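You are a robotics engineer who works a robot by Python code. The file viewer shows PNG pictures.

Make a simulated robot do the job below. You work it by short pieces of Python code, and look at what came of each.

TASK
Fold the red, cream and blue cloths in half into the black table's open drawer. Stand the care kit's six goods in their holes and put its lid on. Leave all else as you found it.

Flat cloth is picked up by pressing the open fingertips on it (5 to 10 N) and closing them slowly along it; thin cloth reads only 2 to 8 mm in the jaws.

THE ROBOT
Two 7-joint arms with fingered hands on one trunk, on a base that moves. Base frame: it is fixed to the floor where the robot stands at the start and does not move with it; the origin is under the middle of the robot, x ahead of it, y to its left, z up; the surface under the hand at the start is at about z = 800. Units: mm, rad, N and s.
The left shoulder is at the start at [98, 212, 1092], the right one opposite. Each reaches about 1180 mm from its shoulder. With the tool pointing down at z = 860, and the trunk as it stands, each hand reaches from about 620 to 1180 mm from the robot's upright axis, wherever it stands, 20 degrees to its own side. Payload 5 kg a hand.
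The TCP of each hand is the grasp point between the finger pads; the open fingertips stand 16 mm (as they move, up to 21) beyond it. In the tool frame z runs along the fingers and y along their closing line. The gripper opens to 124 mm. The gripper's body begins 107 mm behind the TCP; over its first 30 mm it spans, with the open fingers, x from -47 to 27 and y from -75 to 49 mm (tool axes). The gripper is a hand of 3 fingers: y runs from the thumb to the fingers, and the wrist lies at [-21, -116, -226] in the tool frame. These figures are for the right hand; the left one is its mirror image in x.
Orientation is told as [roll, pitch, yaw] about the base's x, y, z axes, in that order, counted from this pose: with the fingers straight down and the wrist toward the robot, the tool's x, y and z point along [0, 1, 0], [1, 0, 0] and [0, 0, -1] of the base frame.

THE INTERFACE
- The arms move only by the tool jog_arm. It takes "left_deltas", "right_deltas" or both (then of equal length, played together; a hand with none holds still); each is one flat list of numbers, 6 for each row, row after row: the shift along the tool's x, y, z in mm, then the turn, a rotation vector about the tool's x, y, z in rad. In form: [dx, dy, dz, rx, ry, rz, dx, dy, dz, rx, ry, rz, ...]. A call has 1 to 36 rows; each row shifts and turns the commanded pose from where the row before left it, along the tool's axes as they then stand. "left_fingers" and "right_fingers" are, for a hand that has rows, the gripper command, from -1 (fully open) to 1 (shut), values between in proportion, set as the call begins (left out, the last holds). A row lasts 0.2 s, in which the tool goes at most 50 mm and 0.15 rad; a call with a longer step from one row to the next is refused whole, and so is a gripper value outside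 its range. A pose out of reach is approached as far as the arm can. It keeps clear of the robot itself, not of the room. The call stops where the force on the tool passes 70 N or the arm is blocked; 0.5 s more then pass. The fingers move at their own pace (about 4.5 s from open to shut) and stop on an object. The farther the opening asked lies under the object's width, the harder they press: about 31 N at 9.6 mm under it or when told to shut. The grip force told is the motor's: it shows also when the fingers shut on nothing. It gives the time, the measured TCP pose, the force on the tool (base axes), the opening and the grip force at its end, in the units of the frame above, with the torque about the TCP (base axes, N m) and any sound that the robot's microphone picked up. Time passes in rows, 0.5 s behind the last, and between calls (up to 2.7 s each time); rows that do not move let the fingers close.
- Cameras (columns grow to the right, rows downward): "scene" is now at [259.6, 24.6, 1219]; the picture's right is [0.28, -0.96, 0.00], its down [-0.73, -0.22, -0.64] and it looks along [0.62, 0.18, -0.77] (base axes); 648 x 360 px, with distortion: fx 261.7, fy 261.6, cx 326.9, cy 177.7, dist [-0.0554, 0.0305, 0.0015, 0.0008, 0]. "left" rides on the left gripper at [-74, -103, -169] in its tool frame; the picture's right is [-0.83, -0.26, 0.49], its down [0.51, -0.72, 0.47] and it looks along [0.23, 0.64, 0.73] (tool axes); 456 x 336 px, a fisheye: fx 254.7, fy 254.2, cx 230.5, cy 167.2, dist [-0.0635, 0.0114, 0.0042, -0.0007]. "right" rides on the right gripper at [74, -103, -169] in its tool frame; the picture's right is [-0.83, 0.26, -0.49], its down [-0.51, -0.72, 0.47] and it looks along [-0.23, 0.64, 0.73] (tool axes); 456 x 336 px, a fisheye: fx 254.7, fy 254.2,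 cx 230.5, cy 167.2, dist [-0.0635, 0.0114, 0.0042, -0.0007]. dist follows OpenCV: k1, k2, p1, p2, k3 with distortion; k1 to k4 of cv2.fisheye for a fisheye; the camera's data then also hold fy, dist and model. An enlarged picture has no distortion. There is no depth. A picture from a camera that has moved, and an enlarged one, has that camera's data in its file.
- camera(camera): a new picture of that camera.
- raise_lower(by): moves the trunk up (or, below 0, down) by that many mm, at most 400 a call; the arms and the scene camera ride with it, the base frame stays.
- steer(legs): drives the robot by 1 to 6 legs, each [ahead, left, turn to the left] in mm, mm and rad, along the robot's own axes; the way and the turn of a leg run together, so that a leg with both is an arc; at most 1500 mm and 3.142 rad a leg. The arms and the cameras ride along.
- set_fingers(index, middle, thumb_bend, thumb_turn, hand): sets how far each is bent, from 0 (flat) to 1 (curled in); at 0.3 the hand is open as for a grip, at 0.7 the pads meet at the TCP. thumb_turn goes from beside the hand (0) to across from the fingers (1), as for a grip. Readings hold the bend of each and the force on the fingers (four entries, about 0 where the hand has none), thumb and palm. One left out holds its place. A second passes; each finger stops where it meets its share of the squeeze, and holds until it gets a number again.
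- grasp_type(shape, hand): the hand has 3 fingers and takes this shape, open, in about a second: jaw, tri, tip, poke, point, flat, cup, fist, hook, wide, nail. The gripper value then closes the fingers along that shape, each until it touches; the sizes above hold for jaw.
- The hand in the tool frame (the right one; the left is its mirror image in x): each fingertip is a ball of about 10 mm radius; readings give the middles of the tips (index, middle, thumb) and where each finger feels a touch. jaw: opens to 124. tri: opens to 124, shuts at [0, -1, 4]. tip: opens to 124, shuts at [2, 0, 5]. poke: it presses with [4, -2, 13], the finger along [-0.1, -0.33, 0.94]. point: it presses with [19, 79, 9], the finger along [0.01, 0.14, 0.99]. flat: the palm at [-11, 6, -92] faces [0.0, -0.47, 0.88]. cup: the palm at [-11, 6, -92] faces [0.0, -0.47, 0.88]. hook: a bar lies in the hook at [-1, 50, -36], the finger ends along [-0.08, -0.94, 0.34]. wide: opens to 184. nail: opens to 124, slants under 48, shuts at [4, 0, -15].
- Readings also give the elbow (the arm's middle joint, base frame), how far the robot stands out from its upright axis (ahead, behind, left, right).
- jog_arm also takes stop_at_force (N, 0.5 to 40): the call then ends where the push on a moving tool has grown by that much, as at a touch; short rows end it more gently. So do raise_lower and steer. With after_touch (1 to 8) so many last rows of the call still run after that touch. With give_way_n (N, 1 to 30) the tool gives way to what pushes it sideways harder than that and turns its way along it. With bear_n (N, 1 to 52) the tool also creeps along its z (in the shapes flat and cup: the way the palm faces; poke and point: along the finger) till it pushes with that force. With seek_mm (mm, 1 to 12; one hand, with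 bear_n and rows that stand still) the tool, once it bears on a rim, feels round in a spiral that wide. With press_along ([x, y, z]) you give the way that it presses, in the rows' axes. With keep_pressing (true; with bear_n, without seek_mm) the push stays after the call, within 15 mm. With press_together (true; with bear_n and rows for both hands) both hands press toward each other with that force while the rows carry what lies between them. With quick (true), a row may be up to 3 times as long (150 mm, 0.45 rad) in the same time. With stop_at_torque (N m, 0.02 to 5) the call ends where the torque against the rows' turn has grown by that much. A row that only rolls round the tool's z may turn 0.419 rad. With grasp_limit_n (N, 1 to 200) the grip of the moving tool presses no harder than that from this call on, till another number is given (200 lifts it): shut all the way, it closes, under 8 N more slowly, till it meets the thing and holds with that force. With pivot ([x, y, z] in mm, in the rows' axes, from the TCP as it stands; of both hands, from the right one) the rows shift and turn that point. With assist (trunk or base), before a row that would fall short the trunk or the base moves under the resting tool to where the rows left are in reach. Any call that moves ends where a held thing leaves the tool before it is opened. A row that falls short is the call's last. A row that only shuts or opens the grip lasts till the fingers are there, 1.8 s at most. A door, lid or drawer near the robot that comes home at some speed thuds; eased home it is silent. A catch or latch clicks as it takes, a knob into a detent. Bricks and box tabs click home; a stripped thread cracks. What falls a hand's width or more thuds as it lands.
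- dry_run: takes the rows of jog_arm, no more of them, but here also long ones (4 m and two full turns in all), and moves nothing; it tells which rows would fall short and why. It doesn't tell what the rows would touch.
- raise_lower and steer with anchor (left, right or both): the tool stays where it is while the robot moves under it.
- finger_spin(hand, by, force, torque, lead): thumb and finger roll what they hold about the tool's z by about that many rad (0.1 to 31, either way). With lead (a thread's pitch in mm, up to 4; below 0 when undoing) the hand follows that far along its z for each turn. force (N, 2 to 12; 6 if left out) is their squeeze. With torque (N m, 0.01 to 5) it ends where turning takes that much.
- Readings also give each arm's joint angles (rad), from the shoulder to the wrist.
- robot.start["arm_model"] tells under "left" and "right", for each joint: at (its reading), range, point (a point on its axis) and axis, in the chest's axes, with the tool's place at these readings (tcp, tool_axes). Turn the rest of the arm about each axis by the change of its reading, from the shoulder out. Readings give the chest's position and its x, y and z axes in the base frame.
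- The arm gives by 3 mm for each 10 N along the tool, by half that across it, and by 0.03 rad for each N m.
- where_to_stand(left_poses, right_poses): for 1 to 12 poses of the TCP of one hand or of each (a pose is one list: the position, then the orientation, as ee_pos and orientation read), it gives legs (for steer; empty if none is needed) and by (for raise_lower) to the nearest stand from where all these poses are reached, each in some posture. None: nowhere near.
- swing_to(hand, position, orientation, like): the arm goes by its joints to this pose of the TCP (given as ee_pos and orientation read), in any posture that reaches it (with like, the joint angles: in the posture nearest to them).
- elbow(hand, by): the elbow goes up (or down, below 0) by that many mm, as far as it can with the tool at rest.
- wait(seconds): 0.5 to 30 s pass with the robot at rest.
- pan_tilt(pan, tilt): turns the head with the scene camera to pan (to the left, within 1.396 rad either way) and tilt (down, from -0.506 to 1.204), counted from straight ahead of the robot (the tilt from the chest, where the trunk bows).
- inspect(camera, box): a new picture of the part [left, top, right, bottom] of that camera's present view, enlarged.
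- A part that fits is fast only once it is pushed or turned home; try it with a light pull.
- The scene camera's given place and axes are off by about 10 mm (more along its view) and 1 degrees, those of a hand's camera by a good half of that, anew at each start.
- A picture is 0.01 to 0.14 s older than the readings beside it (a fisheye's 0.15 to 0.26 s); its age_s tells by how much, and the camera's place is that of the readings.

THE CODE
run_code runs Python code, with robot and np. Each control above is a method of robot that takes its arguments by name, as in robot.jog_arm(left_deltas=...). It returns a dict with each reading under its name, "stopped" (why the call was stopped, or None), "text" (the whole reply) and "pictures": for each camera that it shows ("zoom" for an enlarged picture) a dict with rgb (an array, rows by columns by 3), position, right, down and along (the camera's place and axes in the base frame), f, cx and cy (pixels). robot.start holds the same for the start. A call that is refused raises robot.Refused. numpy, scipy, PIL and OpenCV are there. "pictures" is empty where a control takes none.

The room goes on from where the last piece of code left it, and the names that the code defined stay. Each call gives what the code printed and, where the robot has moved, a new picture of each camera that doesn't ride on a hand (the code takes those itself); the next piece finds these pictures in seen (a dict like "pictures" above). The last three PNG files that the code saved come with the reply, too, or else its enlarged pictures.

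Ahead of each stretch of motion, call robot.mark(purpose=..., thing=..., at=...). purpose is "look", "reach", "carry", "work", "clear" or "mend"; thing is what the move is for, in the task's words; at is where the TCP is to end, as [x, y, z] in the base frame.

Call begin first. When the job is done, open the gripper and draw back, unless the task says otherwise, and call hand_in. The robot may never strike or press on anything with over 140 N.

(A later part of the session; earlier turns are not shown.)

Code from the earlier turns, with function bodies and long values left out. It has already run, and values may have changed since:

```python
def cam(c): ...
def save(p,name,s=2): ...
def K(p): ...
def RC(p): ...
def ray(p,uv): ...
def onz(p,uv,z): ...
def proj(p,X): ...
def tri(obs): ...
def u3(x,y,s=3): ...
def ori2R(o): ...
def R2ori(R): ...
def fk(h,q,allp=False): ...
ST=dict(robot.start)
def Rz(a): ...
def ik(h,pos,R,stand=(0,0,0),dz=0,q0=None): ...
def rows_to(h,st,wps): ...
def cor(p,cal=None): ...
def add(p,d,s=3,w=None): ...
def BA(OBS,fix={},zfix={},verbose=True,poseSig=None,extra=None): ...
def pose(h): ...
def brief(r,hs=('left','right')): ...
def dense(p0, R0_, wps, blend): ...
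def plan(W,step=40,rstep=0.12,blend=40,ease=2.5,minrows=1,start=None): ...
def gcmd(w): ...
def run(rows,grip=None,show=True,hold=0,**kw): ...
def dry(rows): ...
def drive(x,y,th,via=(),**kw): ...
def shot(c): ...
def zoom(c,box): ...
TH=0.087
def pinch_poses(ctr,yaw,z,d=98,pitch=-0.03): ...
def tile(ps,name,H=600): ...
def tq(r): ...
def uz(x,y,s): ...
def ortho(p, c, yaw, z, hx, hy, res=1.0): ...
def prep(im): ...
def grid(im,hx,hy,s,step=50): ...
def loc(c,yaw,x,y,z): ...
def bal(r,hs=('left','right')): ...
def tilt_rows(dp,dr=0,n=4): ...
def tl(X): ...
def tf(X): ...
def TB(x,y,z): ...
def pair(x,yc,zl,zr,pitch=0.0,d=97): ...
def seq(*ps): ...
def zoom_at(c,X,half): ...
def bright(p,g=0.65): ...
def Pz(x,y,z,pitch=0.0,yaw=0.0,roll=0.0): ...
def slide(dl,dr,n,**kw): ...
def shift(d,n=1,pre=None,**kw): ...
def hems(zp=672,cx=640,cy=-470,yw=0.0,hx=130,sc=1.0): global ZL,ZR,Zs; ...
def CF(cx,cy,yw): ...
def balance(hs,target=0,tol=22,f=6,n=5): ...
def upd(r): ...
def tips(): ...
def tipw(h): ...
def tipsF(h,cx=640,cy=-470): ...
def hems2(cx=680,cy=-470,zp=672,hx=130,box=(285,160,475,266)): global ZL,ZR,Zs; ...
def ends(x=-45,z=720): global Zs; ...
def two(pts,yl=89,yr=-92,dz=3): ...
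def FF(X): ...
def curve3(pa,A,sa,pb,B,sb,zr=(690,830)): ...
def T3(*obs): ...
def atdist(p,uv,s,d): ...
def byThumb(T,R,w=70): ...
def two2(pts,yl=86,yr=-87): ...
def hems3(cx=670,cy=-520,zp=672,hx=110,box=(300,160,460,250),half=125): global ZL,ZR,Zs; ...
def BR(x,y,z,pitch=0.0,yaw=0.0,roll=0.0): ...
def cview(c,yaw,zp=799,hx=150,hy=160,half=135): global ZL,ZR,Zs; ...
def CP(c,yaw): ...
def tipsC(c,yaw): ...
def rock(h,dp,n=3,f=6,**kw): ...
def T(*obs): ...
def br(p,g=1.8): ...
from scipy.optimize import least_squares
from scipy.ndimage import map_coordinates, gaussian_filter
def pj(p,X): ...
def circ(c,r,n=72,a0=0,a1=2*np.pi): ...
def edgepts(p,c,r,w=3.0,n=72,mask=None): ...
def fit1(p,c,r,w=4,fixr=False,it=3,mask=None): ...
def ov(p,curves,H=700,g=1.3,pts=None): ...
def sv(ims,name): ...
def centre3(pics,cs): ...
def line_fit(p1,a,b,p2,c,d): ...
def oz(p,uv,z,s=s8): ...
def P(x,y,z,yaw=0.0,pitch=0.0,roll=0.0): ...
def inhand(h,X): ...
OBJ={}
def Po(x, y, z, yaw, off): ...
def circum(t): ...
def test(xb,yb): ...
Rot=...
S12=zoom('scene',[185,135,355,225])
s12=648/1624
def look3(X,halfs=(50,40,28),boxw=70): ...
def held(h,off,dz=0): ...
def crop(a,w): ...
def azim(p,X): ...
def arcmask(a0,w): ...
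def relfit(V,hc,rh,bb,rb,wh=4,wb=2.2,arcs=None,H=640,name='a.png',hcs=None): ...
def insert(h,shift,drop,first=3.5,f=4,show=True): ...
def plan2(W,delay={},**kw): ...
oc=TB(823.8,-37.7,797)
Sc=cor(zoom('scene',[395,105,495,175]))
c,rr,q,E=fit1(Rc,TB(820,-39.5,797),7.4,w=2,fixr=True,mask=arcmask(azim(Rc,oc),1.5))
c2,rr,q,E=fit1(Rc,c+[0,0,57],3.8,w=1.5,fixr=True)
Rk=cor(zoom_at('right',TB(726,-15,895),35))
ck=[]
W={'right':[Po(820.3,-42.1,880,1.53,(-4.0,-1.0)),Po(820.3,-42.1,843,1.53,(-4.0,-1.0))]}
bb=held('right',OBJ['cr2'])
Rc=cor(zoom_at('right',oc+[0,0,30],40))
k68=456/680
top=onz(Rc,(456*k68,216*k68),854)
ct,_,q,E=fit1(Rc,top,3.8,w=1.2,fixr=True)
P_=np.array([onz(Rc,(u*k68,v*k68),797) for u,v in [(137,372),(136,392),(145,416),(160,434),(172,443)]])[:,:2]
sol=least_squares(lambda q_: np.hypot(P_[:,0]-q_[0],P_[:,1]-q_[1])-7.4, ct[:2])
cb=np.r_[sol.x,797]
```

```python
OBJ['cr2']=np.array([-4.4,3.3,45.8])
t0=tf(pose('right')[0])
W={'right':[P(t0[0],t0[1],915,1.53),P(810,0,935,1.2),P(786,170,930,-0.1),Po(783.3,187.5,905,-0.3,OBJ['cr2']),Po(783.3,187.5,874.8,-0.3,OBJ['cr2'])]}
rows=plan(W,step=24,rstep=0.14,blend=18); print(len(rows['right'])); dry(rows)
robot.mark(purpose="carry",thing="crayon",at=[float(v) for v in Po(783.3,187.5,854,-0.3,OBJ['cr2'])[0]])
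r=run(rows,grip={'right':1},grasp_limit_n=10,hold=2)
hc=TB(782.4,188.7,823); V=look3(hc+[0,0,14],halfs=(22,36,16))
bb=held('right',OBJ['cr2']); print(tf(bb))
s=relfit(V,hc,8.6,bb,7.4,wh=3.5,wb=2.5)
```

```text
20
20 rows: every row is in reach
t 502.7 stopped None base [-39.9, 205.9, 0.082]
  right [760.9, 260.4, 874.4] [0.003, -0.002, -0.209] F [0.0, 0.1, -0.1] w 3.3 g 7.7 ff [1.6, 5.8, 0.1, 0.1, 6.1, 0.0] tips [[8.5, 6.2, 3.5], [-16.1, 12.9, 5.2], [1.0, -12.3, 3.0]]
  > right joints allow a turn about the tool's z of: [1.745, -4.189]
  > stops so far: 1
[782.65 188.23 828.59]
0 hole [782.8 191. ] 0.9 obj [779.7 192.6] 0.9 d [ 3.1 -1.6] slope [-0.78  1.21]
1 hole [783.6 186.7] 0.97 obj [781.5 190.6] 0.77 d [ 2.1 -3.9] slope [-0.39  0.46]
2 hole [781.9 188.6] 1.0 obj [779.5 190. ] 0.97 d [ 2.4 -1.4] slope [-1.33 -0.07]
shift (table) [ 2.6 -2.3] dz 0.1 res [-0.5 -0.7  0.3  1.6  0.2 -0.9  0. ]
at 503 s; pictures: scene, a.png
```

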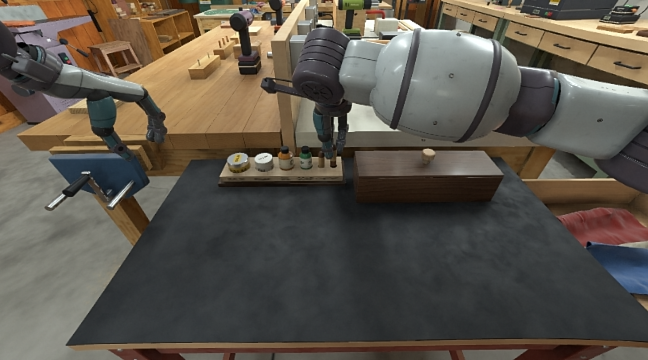

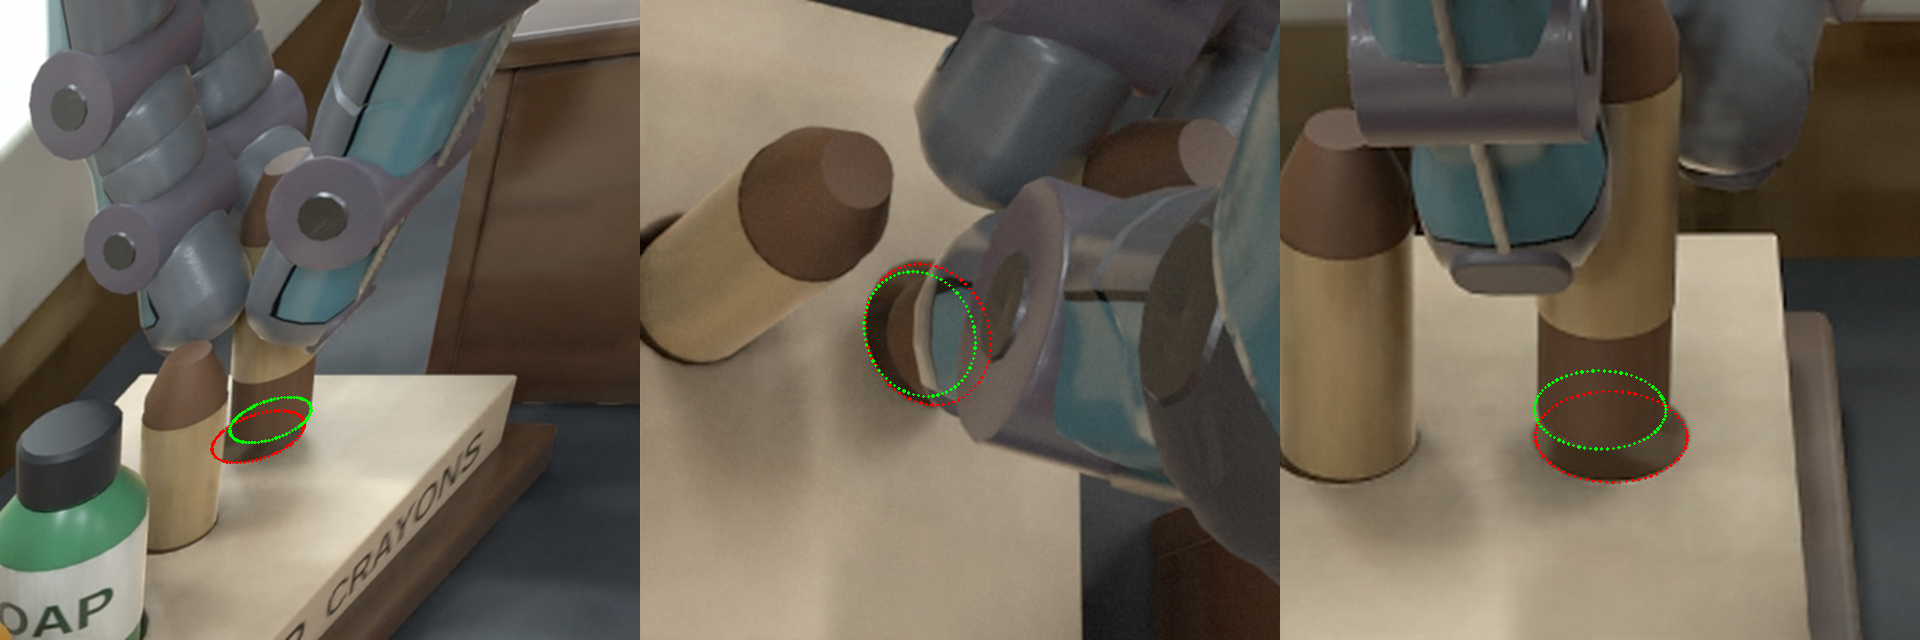

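```python
s=TB(2.7,-1.2,0)
r=insert('right',s,25,f=3)
V=look3(hc+[0,0,20],halfs=(22,36,20))
sv([crop(ov(p,[],H=640),640) for p in V],'a.png')
S13=cor(zoom('scene',[345,135,515,225])); L13=cor(shot('left')); 
sv([ov(S13,[],H=900)],'b.png')
```

```text
t 505.2 stopped stopped in row 9 (right hand): the force on the tool changed by as much as was asked; the commanded pose now lies on the row's line, as far along as the tool got base [-39.9, 206.0, 0.082]
  right [764.0, 259.7, 854.4] [0.003, -0.002, -0.209] F [-0.1, 0.2, -0.2] w 4.4 g 8.3 ff [2.1, 6.5, 0.0, 0.0, 7.0, 0.1] tips [[8.5, 6.2, 3.5], [-15.9, 12.8, 4.0], [1.0, -12.3, 3.0]]
  > right joints allow a turn about the tool's z of: [1.745, -4.189]
  > stops so far: 1
  > stopped in row 9 (right hand): the force on the tool changed by as much as was asked; the commanded pose now lies on the row's line, as far along as the tool got
moved [  3.1  -0.7 -20. ] wanted [ 2.8 -1.   0. ]
at 505 s; pictures: scene, a.png, b.png
```

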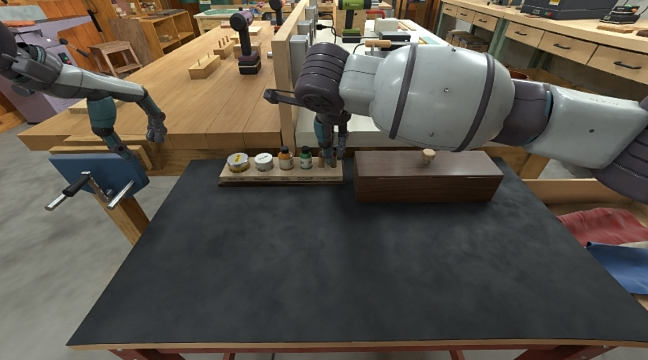

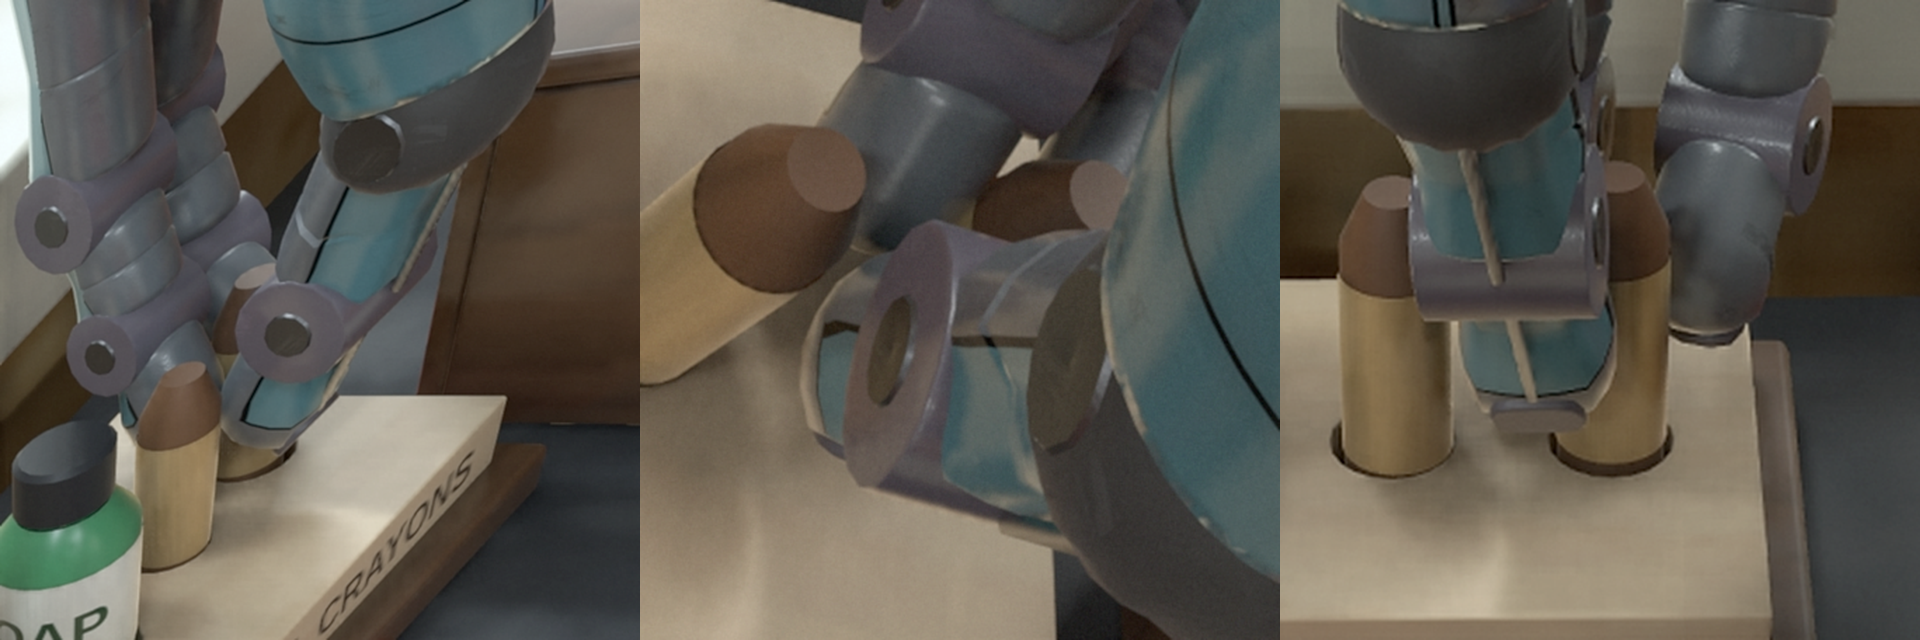

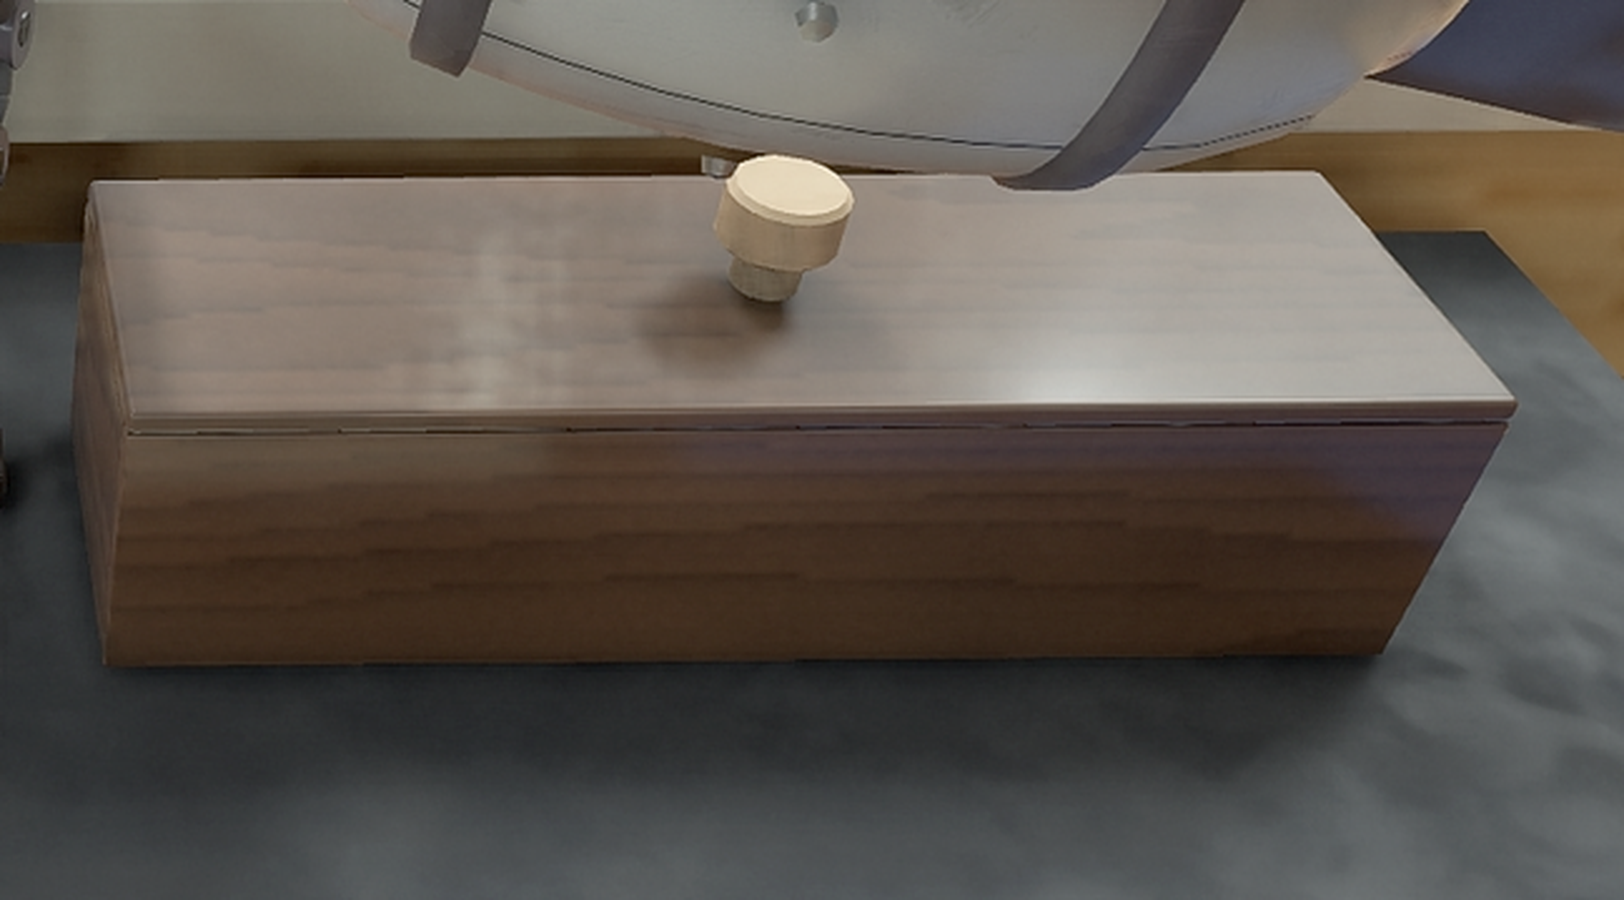

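```python
print('lid top',[oz(S13,uv,873.5,s12) for uv in [(92,182),(1316,172),(133,415),(1517,403)]])
print('lid bottom',[oz(S13,uv,796.5,s12) for uv in [(106,665),(1384,654)]])
c3,rr,q,E=fit1(S13,TB(725,-15,899),14.3,w=2.0); print('knob',np.round(tf(c3),1),rr,q)
P12=cor(S12)
print('block top',[oz(P12,uv,823,s12) for uv in [(434,246),(1494,239),(346,425),(1508,418)]])
print('base top',[oz(P12,uv,807.5,s12) for uv in [(328,494),(1537,486),(1517,272)]],'bottom',[oz(P12,uv,796.5,s12) for uv in [(336,523),(1533,516)]])
YK=1.35
def longdry(h,poses):
    rows=[];p0,R0=pose(h)
    for p1,R1 in poses:
        rows.append(np.r_[R0.T@(p1-p0),Rot.from_matrix(R0.T@R1).as_rotvec()]); p0,R0=p1,R1
    print(robot.dry_run(**{h+'_deltas':[float(v) for v in np.ravel(rows)]})['text'][:700])
longdry('right',[P(782,193,905,-0.3),P(725,-15,930,YK),P(725,-15,899,YK),P(725,-15,995,YK),P(781,315,995,YK),P(781,315,910,YK)])
```

```text
lid top [array([771.2, 139.2, 873.5]), array([ 772.9, -169.7,  873.5]), array([678.4, 138.2, 873.5]), array([ 680. , -170.4,  873.5])]
lid bottom [array([677.3, 139. , 796.5]), array([ 678.6, -171. ,  796.5])]
knob [728.3 -16.6 899. ] 13.95969543501711 0.9310344827586207
block top [array([820.7, 463. , 823. ]), array([821.6, 167.6, 823. ]), array([742.1, 463. , 823. ]), array([742.5, 167.8, 823. ])]
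base top [array([733.2, 469. , 807.5]), array([734. , 160.3, 807.5]), array([827.3, 160.3, 807.5])] bottom [array([734.5, 470.2, 796.5]), array([734.8, 160.8, 796.5])]
every row is in reach
right fingertips at the last pose, as now bent (base frame): [[743.0, 390.0, 905.0], [768.0, 392.0, 906.0], [748.0, 370.0, 907.0]]
at 505 s; pictures: scene
```

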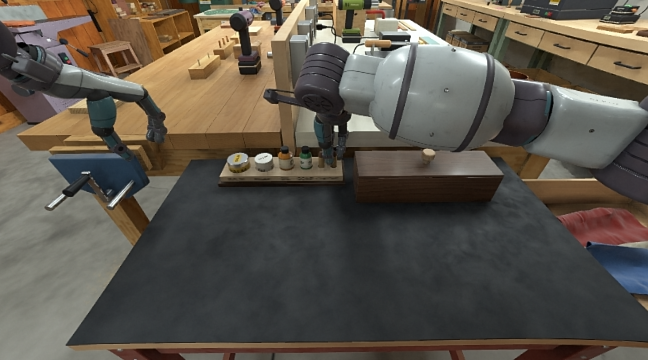

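```python
robot.mark(purpose="clear",thing="crayon",at=[764,260,900])
r=run({'right':np.zeros((2,6))},grip={'right':gcmd(24)},show=False)
t0=tf(pose('right')[0])
W={'right':[P(t0[0],t0[1]-1,897,-0.3),P(772,160,925,0.0),P(735,20,938,1.1),Po(724,-17,930,YK,(-4.8,1.5))]}
rows=plan(W,step=26,rstep=0.14,blend=20); print(len(rows['right'])); dry(rows)
robot.mark(purpose="reach",thing="lid",at=[float(v) for v in TB(720,-17,899)])
r=run(rows,grip={'right':gcmd(48)},hold=1)
kc=TB(725,-16,901)
Rk=cor(zoom_at('right',kc-[0,0,8],36)); Sk=cor(zoom('scene',[400,130,456,180])); ck=[]
for p in (Rk,Sk):
    c3,rr,q,E=fit1(p,TB(724,-16.5,901),12.6,w=3); ck.append(c3); print('knob',np.round(tf(c3),1),round(rr,1),q)
S14=cor(zoom('scene',[210,135,355,215]))
sv([ov(p,[circ(c3,12.6),circ(c3-[0,0,2],14.5),circ(c3-[0,0,15],14.5),circ(c3-[0,0,27.5],8.5)],H=680) for p,c3 in zip((Rk,Sk),ck)],'a.png')
sv([ov(S14,[],H=900)],'b.png')
```

```text
16
16 rows: every row is in reach
t 510.3 stopped None base [-39.9, 206.0, 0.082]
  right [716.2, 45.4, 930.5] [-0.002, -0.002, 1.436] F [0.0, 0.1, -0.1] w 47.4 g 0.1 ff [0.0, 0.0, 0.0, 0.0, 0.2, 0.1] tips [[8.7, 35.0, 4.6], [-16.0, 33.3, 5.6], [0.0, -35.1, 2.9]]
  > right joints allow a turn about the tool's z of: [3.665, -2.443]
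  > stops so far: 1
knob [724.8 -15.6 901. ] 12.6 0.8428571428571429
knob [725.4 -15.1 901. ] 14.1 0.8857142857142857
at 510 s; pictures: scene, a.png, b.png
```

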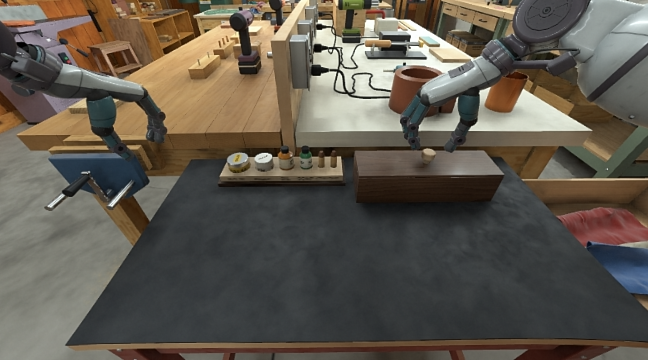

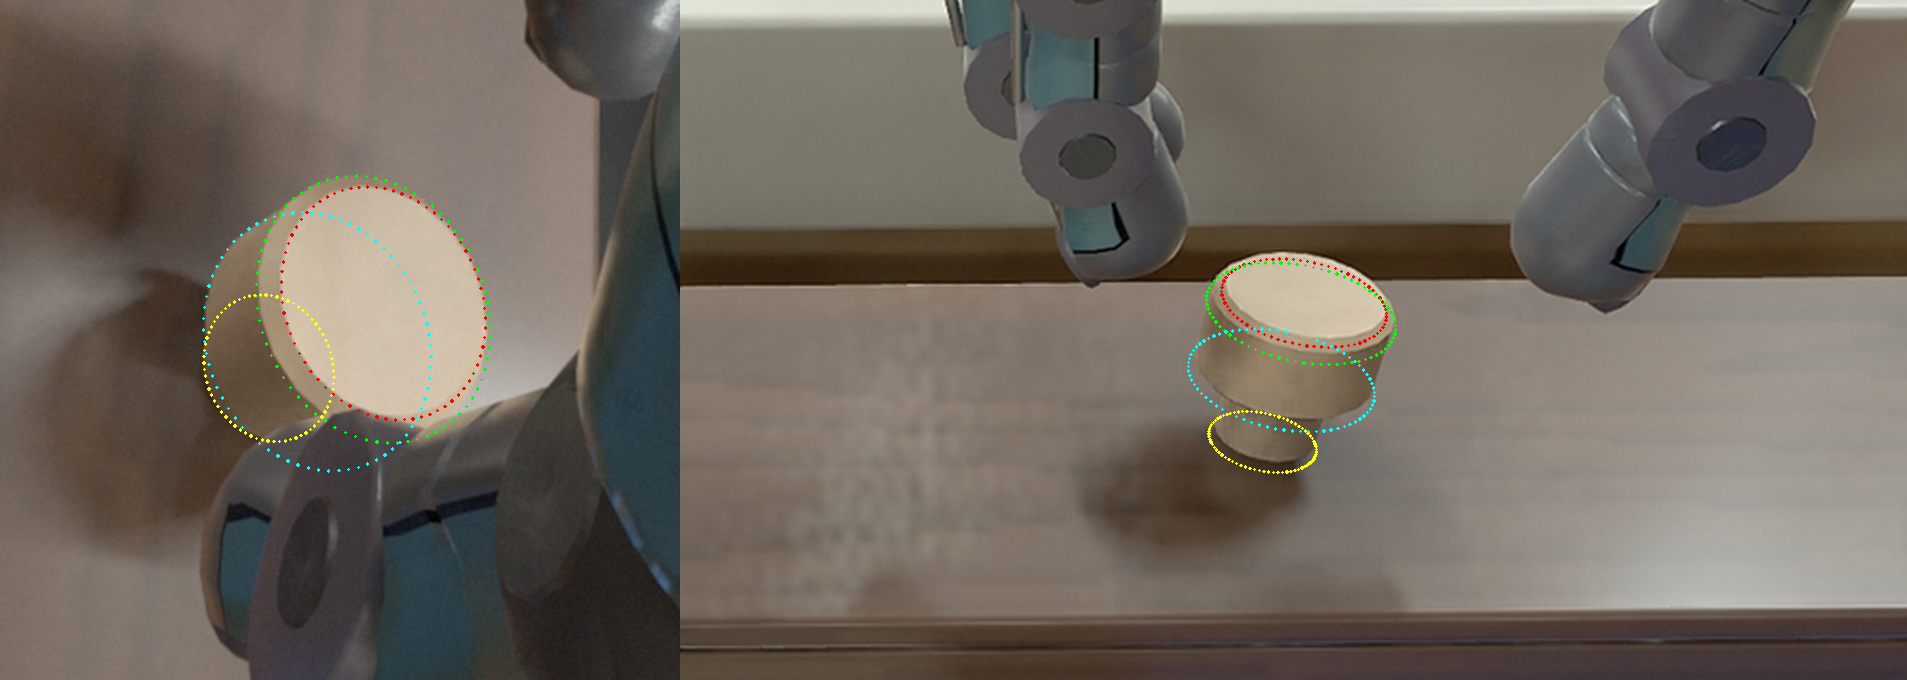

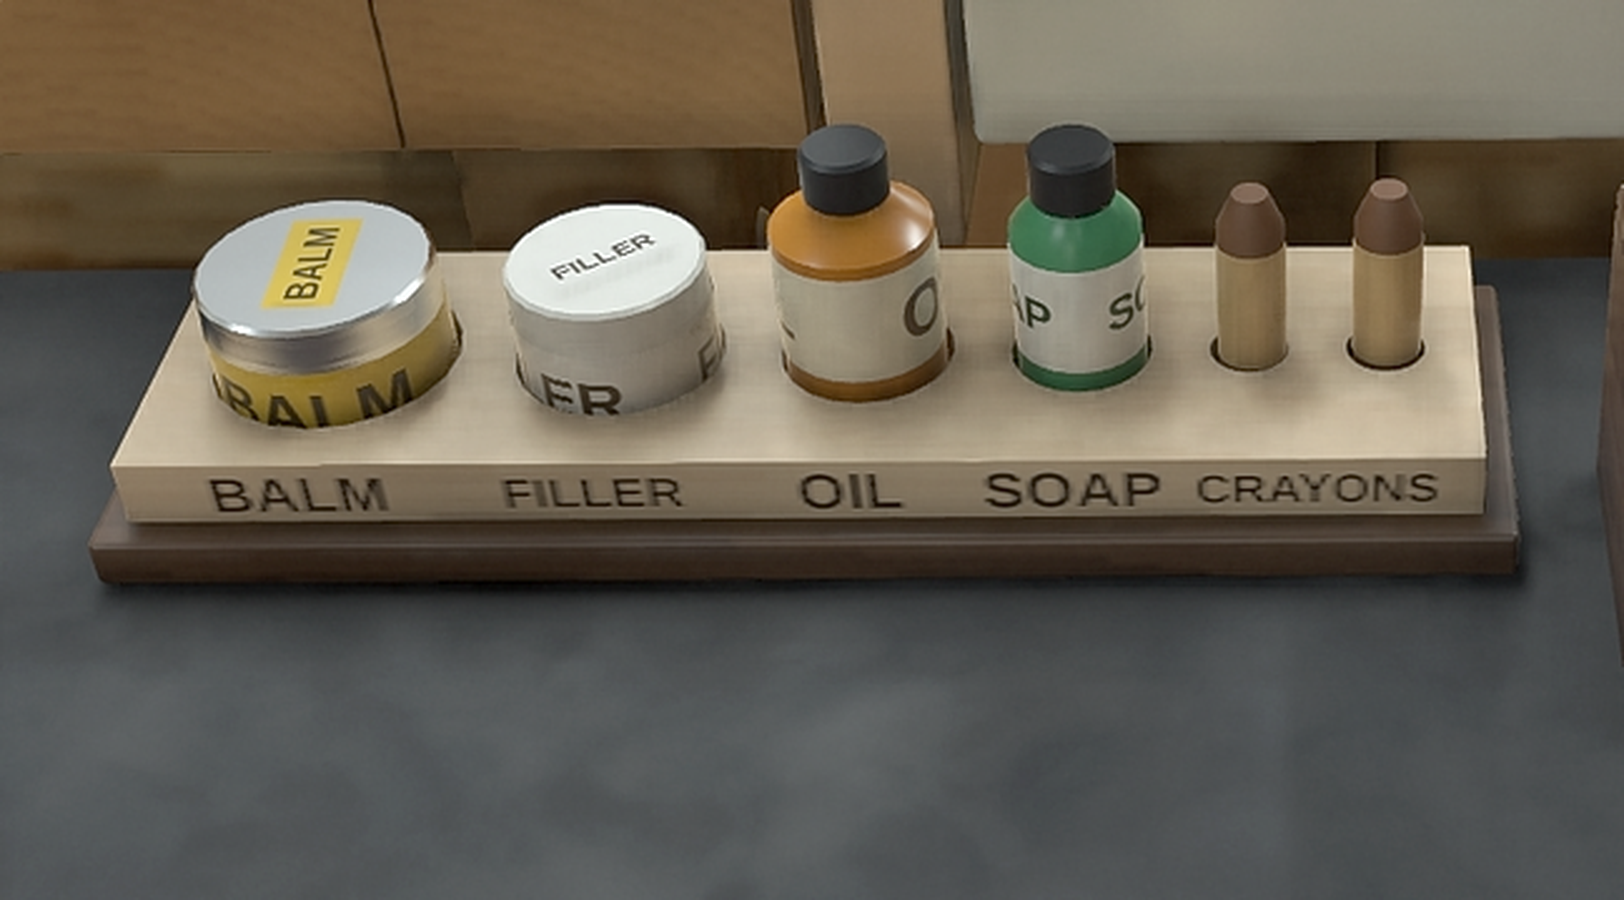

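```python
W={'right':[Po(724.8,-15.6,901.3,YK,(-4.8,1.5))]}
r=run(plan(W,step=10,minrows=4),grip={'right':gcmd(40)},show=False)
r=run({'right':np.zeros((6,6))},grip={'right':1},grasp_limit_n=28)
Sk=cor(zoom('scene',[400,130,456,180])); S13=cor(zoom('scene',[345,135,515,225]))
sv([ov(Sk,[],H=680)],'a.png'); sv([ov(S13,[],H=900)],'b.png')
```

```text
t 514.4 stopped None base [-39.9, 206.0, 0.082]
  right [719.6, 46.1, 901.4] [0.0, 0.0, 1.435] F [0.6, 0.0, -0.1] w 16.3 g 19.9 ff [11.4, 5.9, 0.1, 0.0, 16.6, 0.1] tips [[7.3, 13.8, 5.0], [-15.5, 16.9, 3.9], [0.5, -20.9, 3.1]]
  > right joints allow a turn about the tool's z of: [3.665, -2.443]
  > stops so far: 1
at 514 s; pictures: scene, a.png, b.png
```

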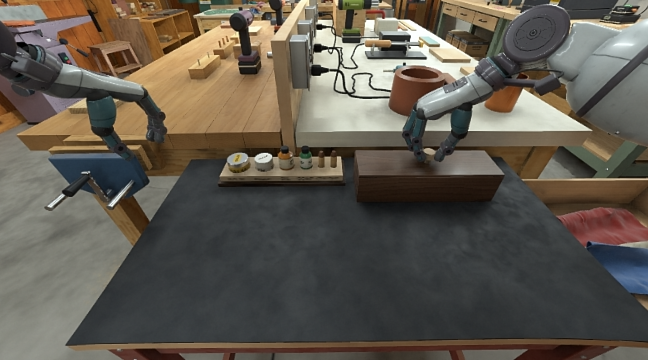

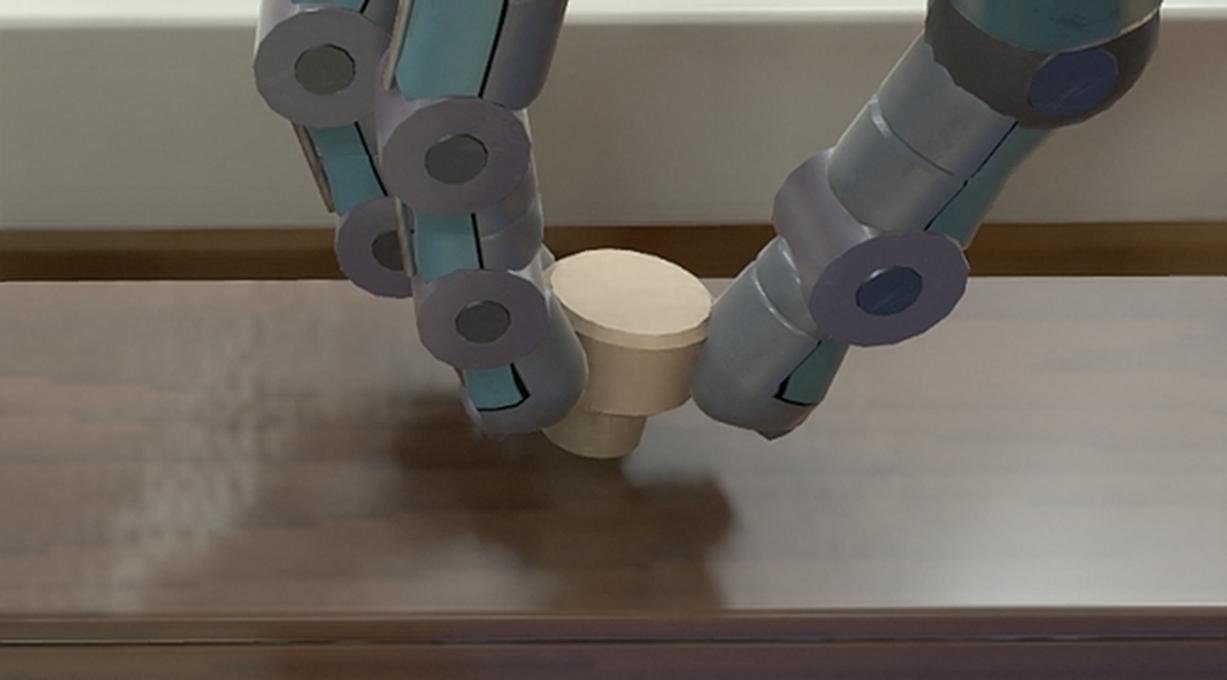

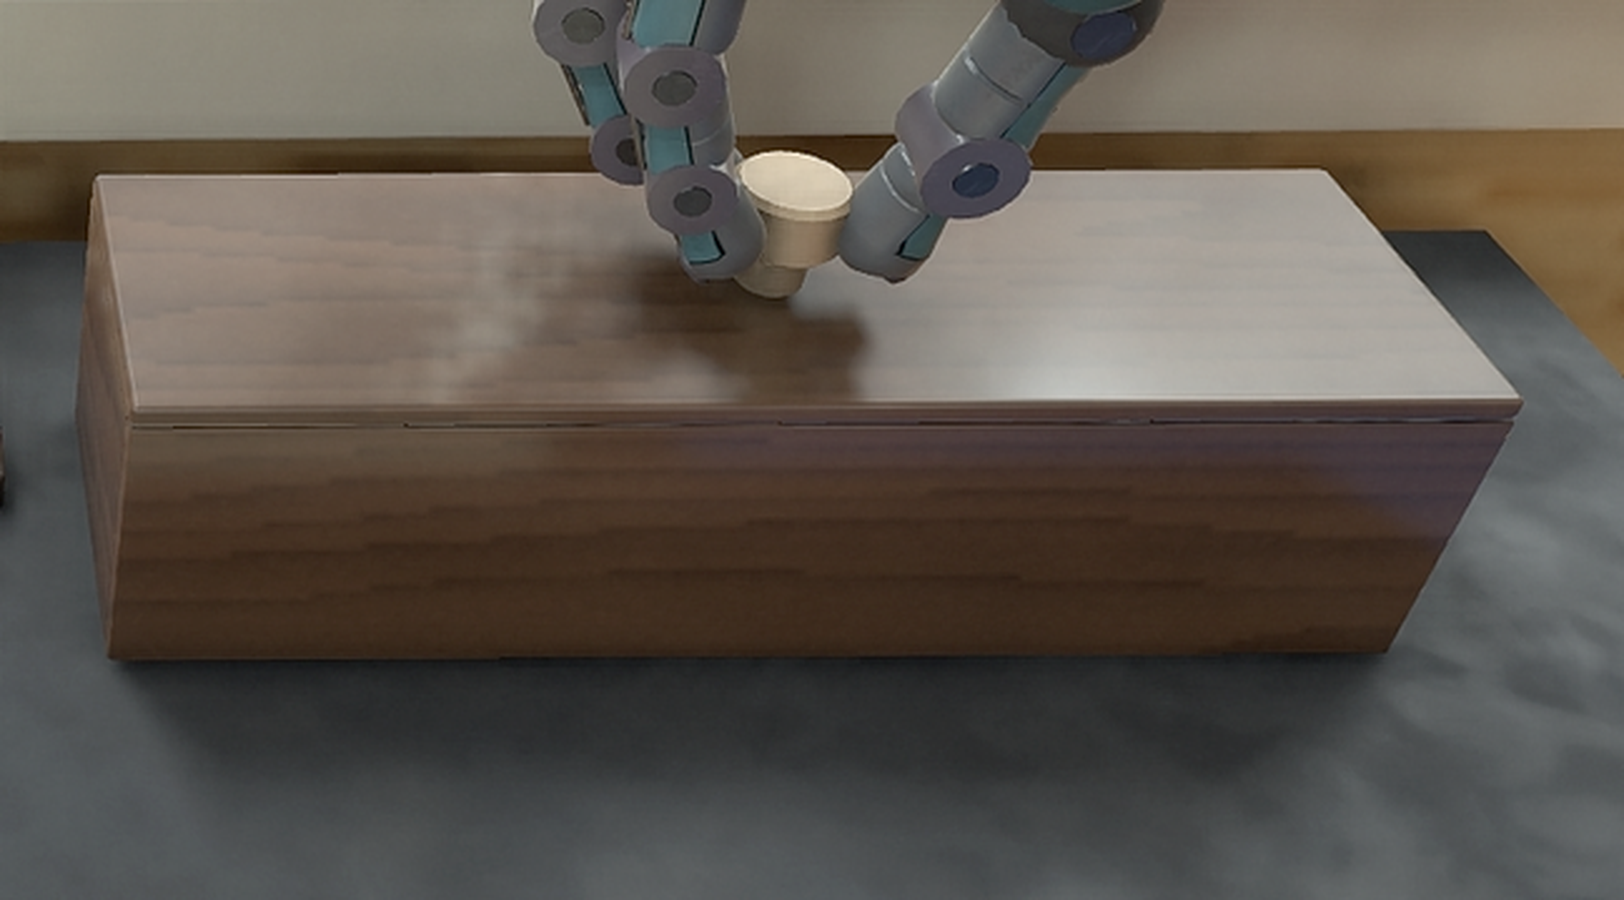

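```python
ct_=np.array([oz(S13,uv,873.5,s12) for uv in [(98,175),(1326,169),(136,409),(1522,399)]]); cb_=np.array([oz(S13,uv,796.5,s12) for uv in [(110,659),(1388,652)]])
print(ct_,cb_); lc=ct_.mean(0); lyaw=((ct_[1,0]-ct_[0,0])+(ct_[3,0]-ct_[2,0]))/2/309; print(lc,lyaw)
p0,R0=pose('right'); t0=tf(p0); print(t0)
d=np.array([781.7,315.35])-lc[:2]
dyaw=0.002-lyaw; R1=Rz(dyaw)@R0
pts=[(TB(t0[0],t0[1],t0[2]+60),R0),(TB(t0[0]+3,t0[1]+4,t0[2]+100),R0),(TB(t0[0]+d[0],t0[1]+d[1],t0[2]+100),R1),(TB(t0[0]+d[0],t0[1]+d[1],t0[2]+78),R1)]
rows=plan({'right':pts},step=22,blend=14); print(len(rows['right'])); dry(rows)
robot.mark(purpose="carry",thing="lid",at=[float(v) for v in TB(t0[0]+d[0],t0[1]+d[1],t0[2]+11)])
LT0=(p0.copy(),R0.copy(),lc.copy(),lyaw)
r=run(rows,grip={'right':1},grasp_limit_n=31)
S15=cor(zoom('scene',[190,105,370,205])); L15=cor(shot('left'))
sv([ov(S15,[],H=900)],'b.png'); sv([ov(L15,[],H=800)],'a.png')
```

```text
[[ 773.8  137.5  873.5]
 [ 773.7 -172.3  873.5]
 [ 680.1  137.4  873.5]
 [ 681.  -171.7  873.5]] [[ 679.1  137.9  796.5]
 [ 679.  -171.8  796.5]]
[727.15 -17.27 873.5 ] 0.001294498381877133
[720.88 -16.6  901.4 ]
23
23 rows: every row is in reach
t 519.5 stopped None base [-39.9, 206.0, 0.082]
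  right [744.2, 383.1, 977.3] [-0.002, 0.005, 1.434] F [-0.1, 0.0, -3.2] w 14.8 g 30.8 ff [20.9, 11.6, 0.0, 0.0, 25.7, 0.1] tips [[7.3, 13.8, 5.0], [-16.5, 17.7, 4.4], [-0.6, -20.5, 3.3]]
  > right joints allow a turn about the tool's z of: [3.665, -2.094]
  > stops so far: 1
at 519 s; pictures: scene, b.png, a.png
```

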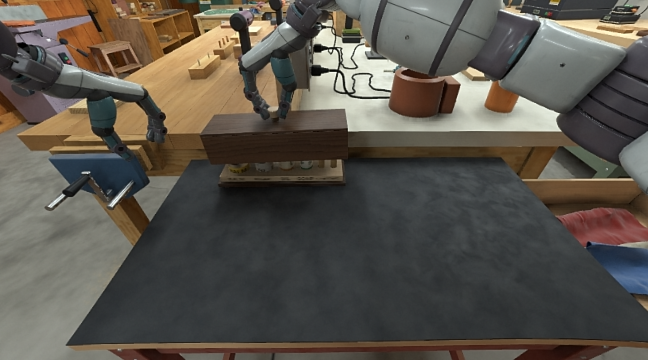

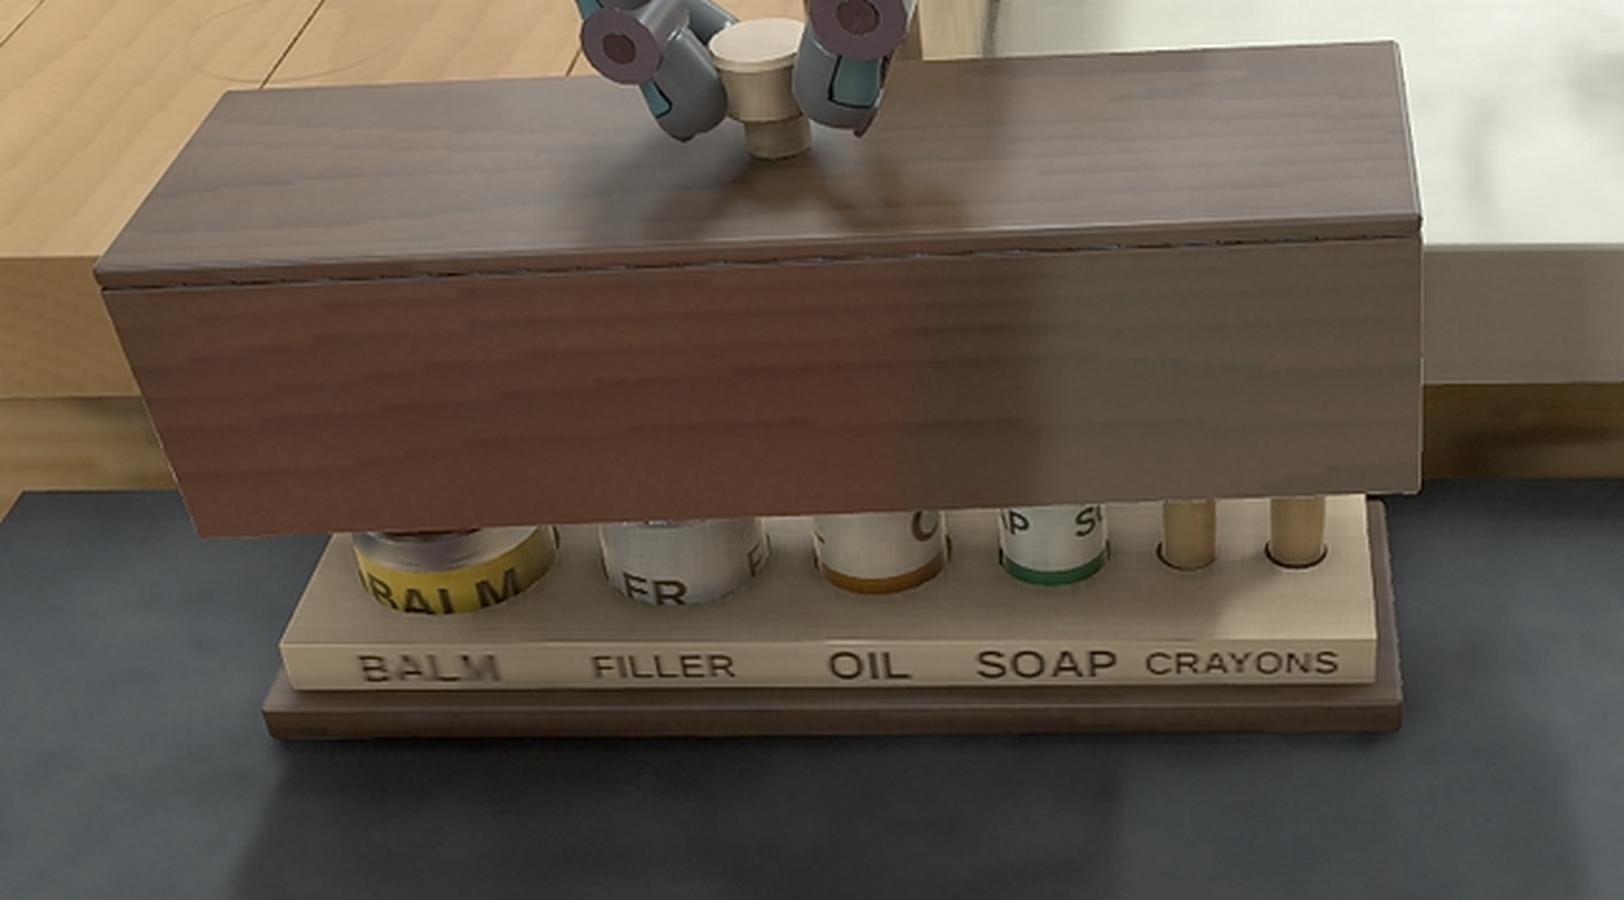

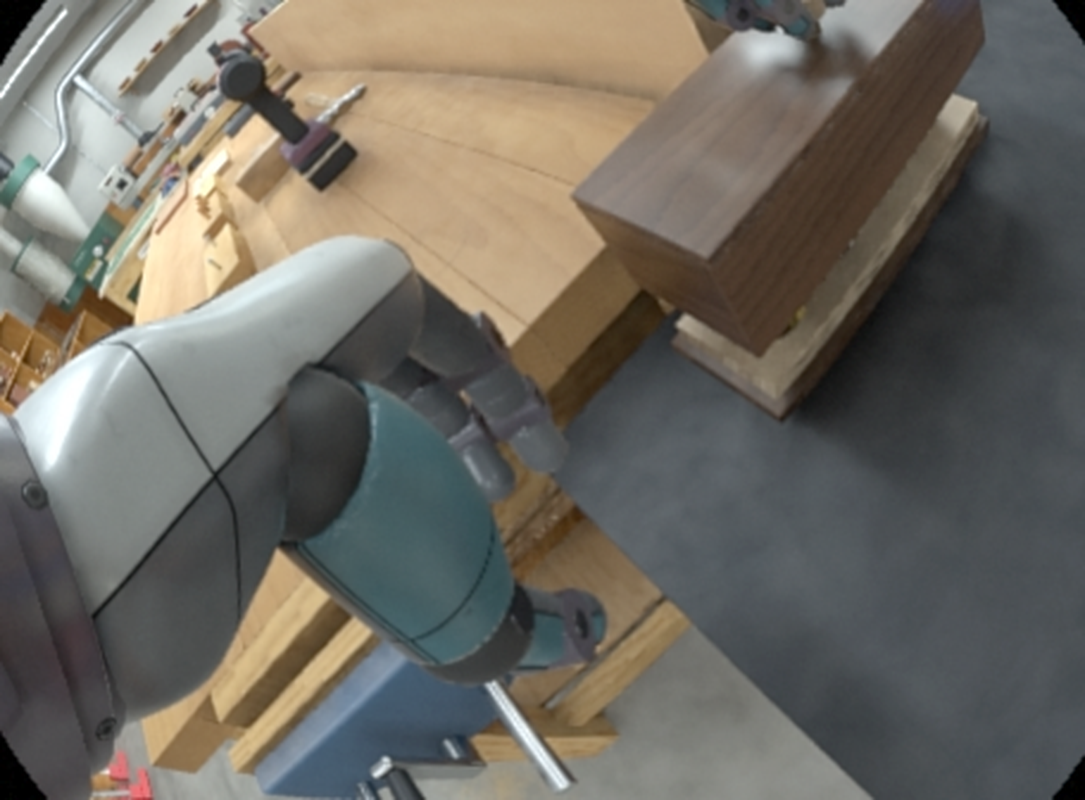

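```python
LX,LY,LH=46.6,154.7,77.0
def boxR(q): return Rz(TH)@Rot.from_euler('xyz',q[3:6]).as_matrix()
def boxP(q,L_): return TB(q[0],q[1],q[2])+np.atleast_2d(L_)@boxR(q).T     # q: bottom centre (table frame) + rpy
CN={'tFL':(LX,LY,LH),'tFR':(LX,-LY,LH),'tNL':(-LX,LY,LH),'tNR':(-LX,-LY,LH),'bNL':(-LX,LY,0),'bNR':(-LX,-LY,0),'bFL':(LX,LY,0),'bFR':(LX,-LY,0)}
CN={k_:np.array(v,float) for k_,v in CN.items()}
obs=[(S15,'tFL',(226,91),s12),(S15,'tFR',(1397,41),s12),(S15,'tNL',(95,271),s12),(S15,'tNR',(1421,216),s12),(S15,'bNL',(198,538),s12),(S15,'bNR',(1420,491),s12)]
f=lambda q: np.concatenate([pj(p,boxP(q,CN[c_]))[0]-((np.array(uv)+0.5)*s_-0.5) for p,c_,uv,s_ in obs])
sol=least_squares(f,[781,315,873,0,0,0]); q0=sol.x; print(np.round(q0,3),np.round(sol.fun,1))
def segpts(A,B,n=24,m=0.06): return np.array(A)+np.linspace(m,1-m,n)[:,None]*(np.array(B)-np.array(A))
def findedge(p,X,dirv,w):
    if '_g' not in p: p['_g']=gaussian_filter(p['rgb'].astype(float),(0.7,0.7,0))
    img=p['_g']; u=pj(p,X); u2=pj(p,X+dirv); t=u2-u; t/=np.linalg.norm(t,axis=1)[:,None]; nn=np.c_[-t[:,1],t[:,0]]
    ds=np.arange(-w,w+.01,0.2); out=[]
    for i in range(len(X)):
        uv=u[i]+ds[:,None]*nn[i]
        if uv.min()<3 or uv[:,0].max()>img.shape[1]-4 or uv[:,1].max()>img.shape[0]-4: continue
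        v=sum(np.stack([map_coordinates(img[...,c_],[uv[:,1]+o*t[i,1],uv[:,0]+o*t[i,0]],order=1) for c_ in range(3)],1) for o in (-2,0,2))/3
        g=gaussian_filter(np.linalg.norm(np.gradient(v,axis=0),axis=1),2); j=np.argmax(g)
        if 1<j<len(ds)-2 and g[j]>0.4: out.append((i,uv[j],nn[i]))
    return out
def fitbox(views,q,ws=(5,3,2),free=range(6),prior=None):
    q=np.array(q,float); free=list(free)
    for w in ws:
        D=[]
        for p,edges in views:
            for A,B in edges:
                Lp=segpts(A,B); X=boxP(q,Lp); dv=(X[-1]-X[0]); dv/=np.linalg.norm(dv)
                E=findedge(p,X,dv,w)
                if E: D.append((p,Lp[[e[0] for e in E]],np.array([e[1] for e in E]),np.array([e[2] for e in E])))
        def f(z):
            qq=q.copy(); qq[free]=z
            return np.concatenate([((pj(p,boxP(qq,Lp))-uv)*nn).sum(1) for p,Lp,uv,nn in D])
        s_=least_squares(f,q[free],loss='cauchy',f_scale=0.6,x_scale=np.array([1,1,1,.01,.01,.01])[free]); q[free]=s_.x
    i=0; st=[]
    for d_ in D: n_=len(d_[1]); st.append((n_,round(float(np.median(s_.fun[i:i+n_])),1))); i+=n_
    return q,st
def drawbox(q,edges): return [boxP(q,segpts(A,B,40,0)) for A,B in edges]
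E_=lambda *a:[(CN[x.split('-')[0]],CN[x.split('-')[1]]) for x in a]
L16=cor(zoom('left',[235,0,435,200]))
eS=E_('tFL-tFR','tFL-tNL','tFR-tNR','tNL-bNL','tNR-bNR','bNL-bNR')
eL=E_('tFL-tFR','tFL-bFL','bFL-bNL','bNL-bNR','tFL-tNL','bNR-tNR')
qS,st=fitbox([(S15,eS)],q0); print('scene',np.round(qS,3),st)
sv([ov(S15,drawbox(qS,eS),H=900)],'b.png'); sv([ov(L16,drawbox(qS,eL),H=900)],'a.png')
```

```text
[779.37 314.35 872.5   -0.04   0.     0.  ] [-0.3  0.5  0.2  0.5 -0.9 -0.1  0.3  0.1  1.  -0.5 -0.3 -0.4]
scene [778.42 314.09 873.44  -0.04  -0.01  -0.01] [(19, 0.0), (24, -0.0), (24, -0.0), (24, 0.2), (24, -0.2), (23, -0.2)]
at 519 s; pictures: b.png, a.png
```

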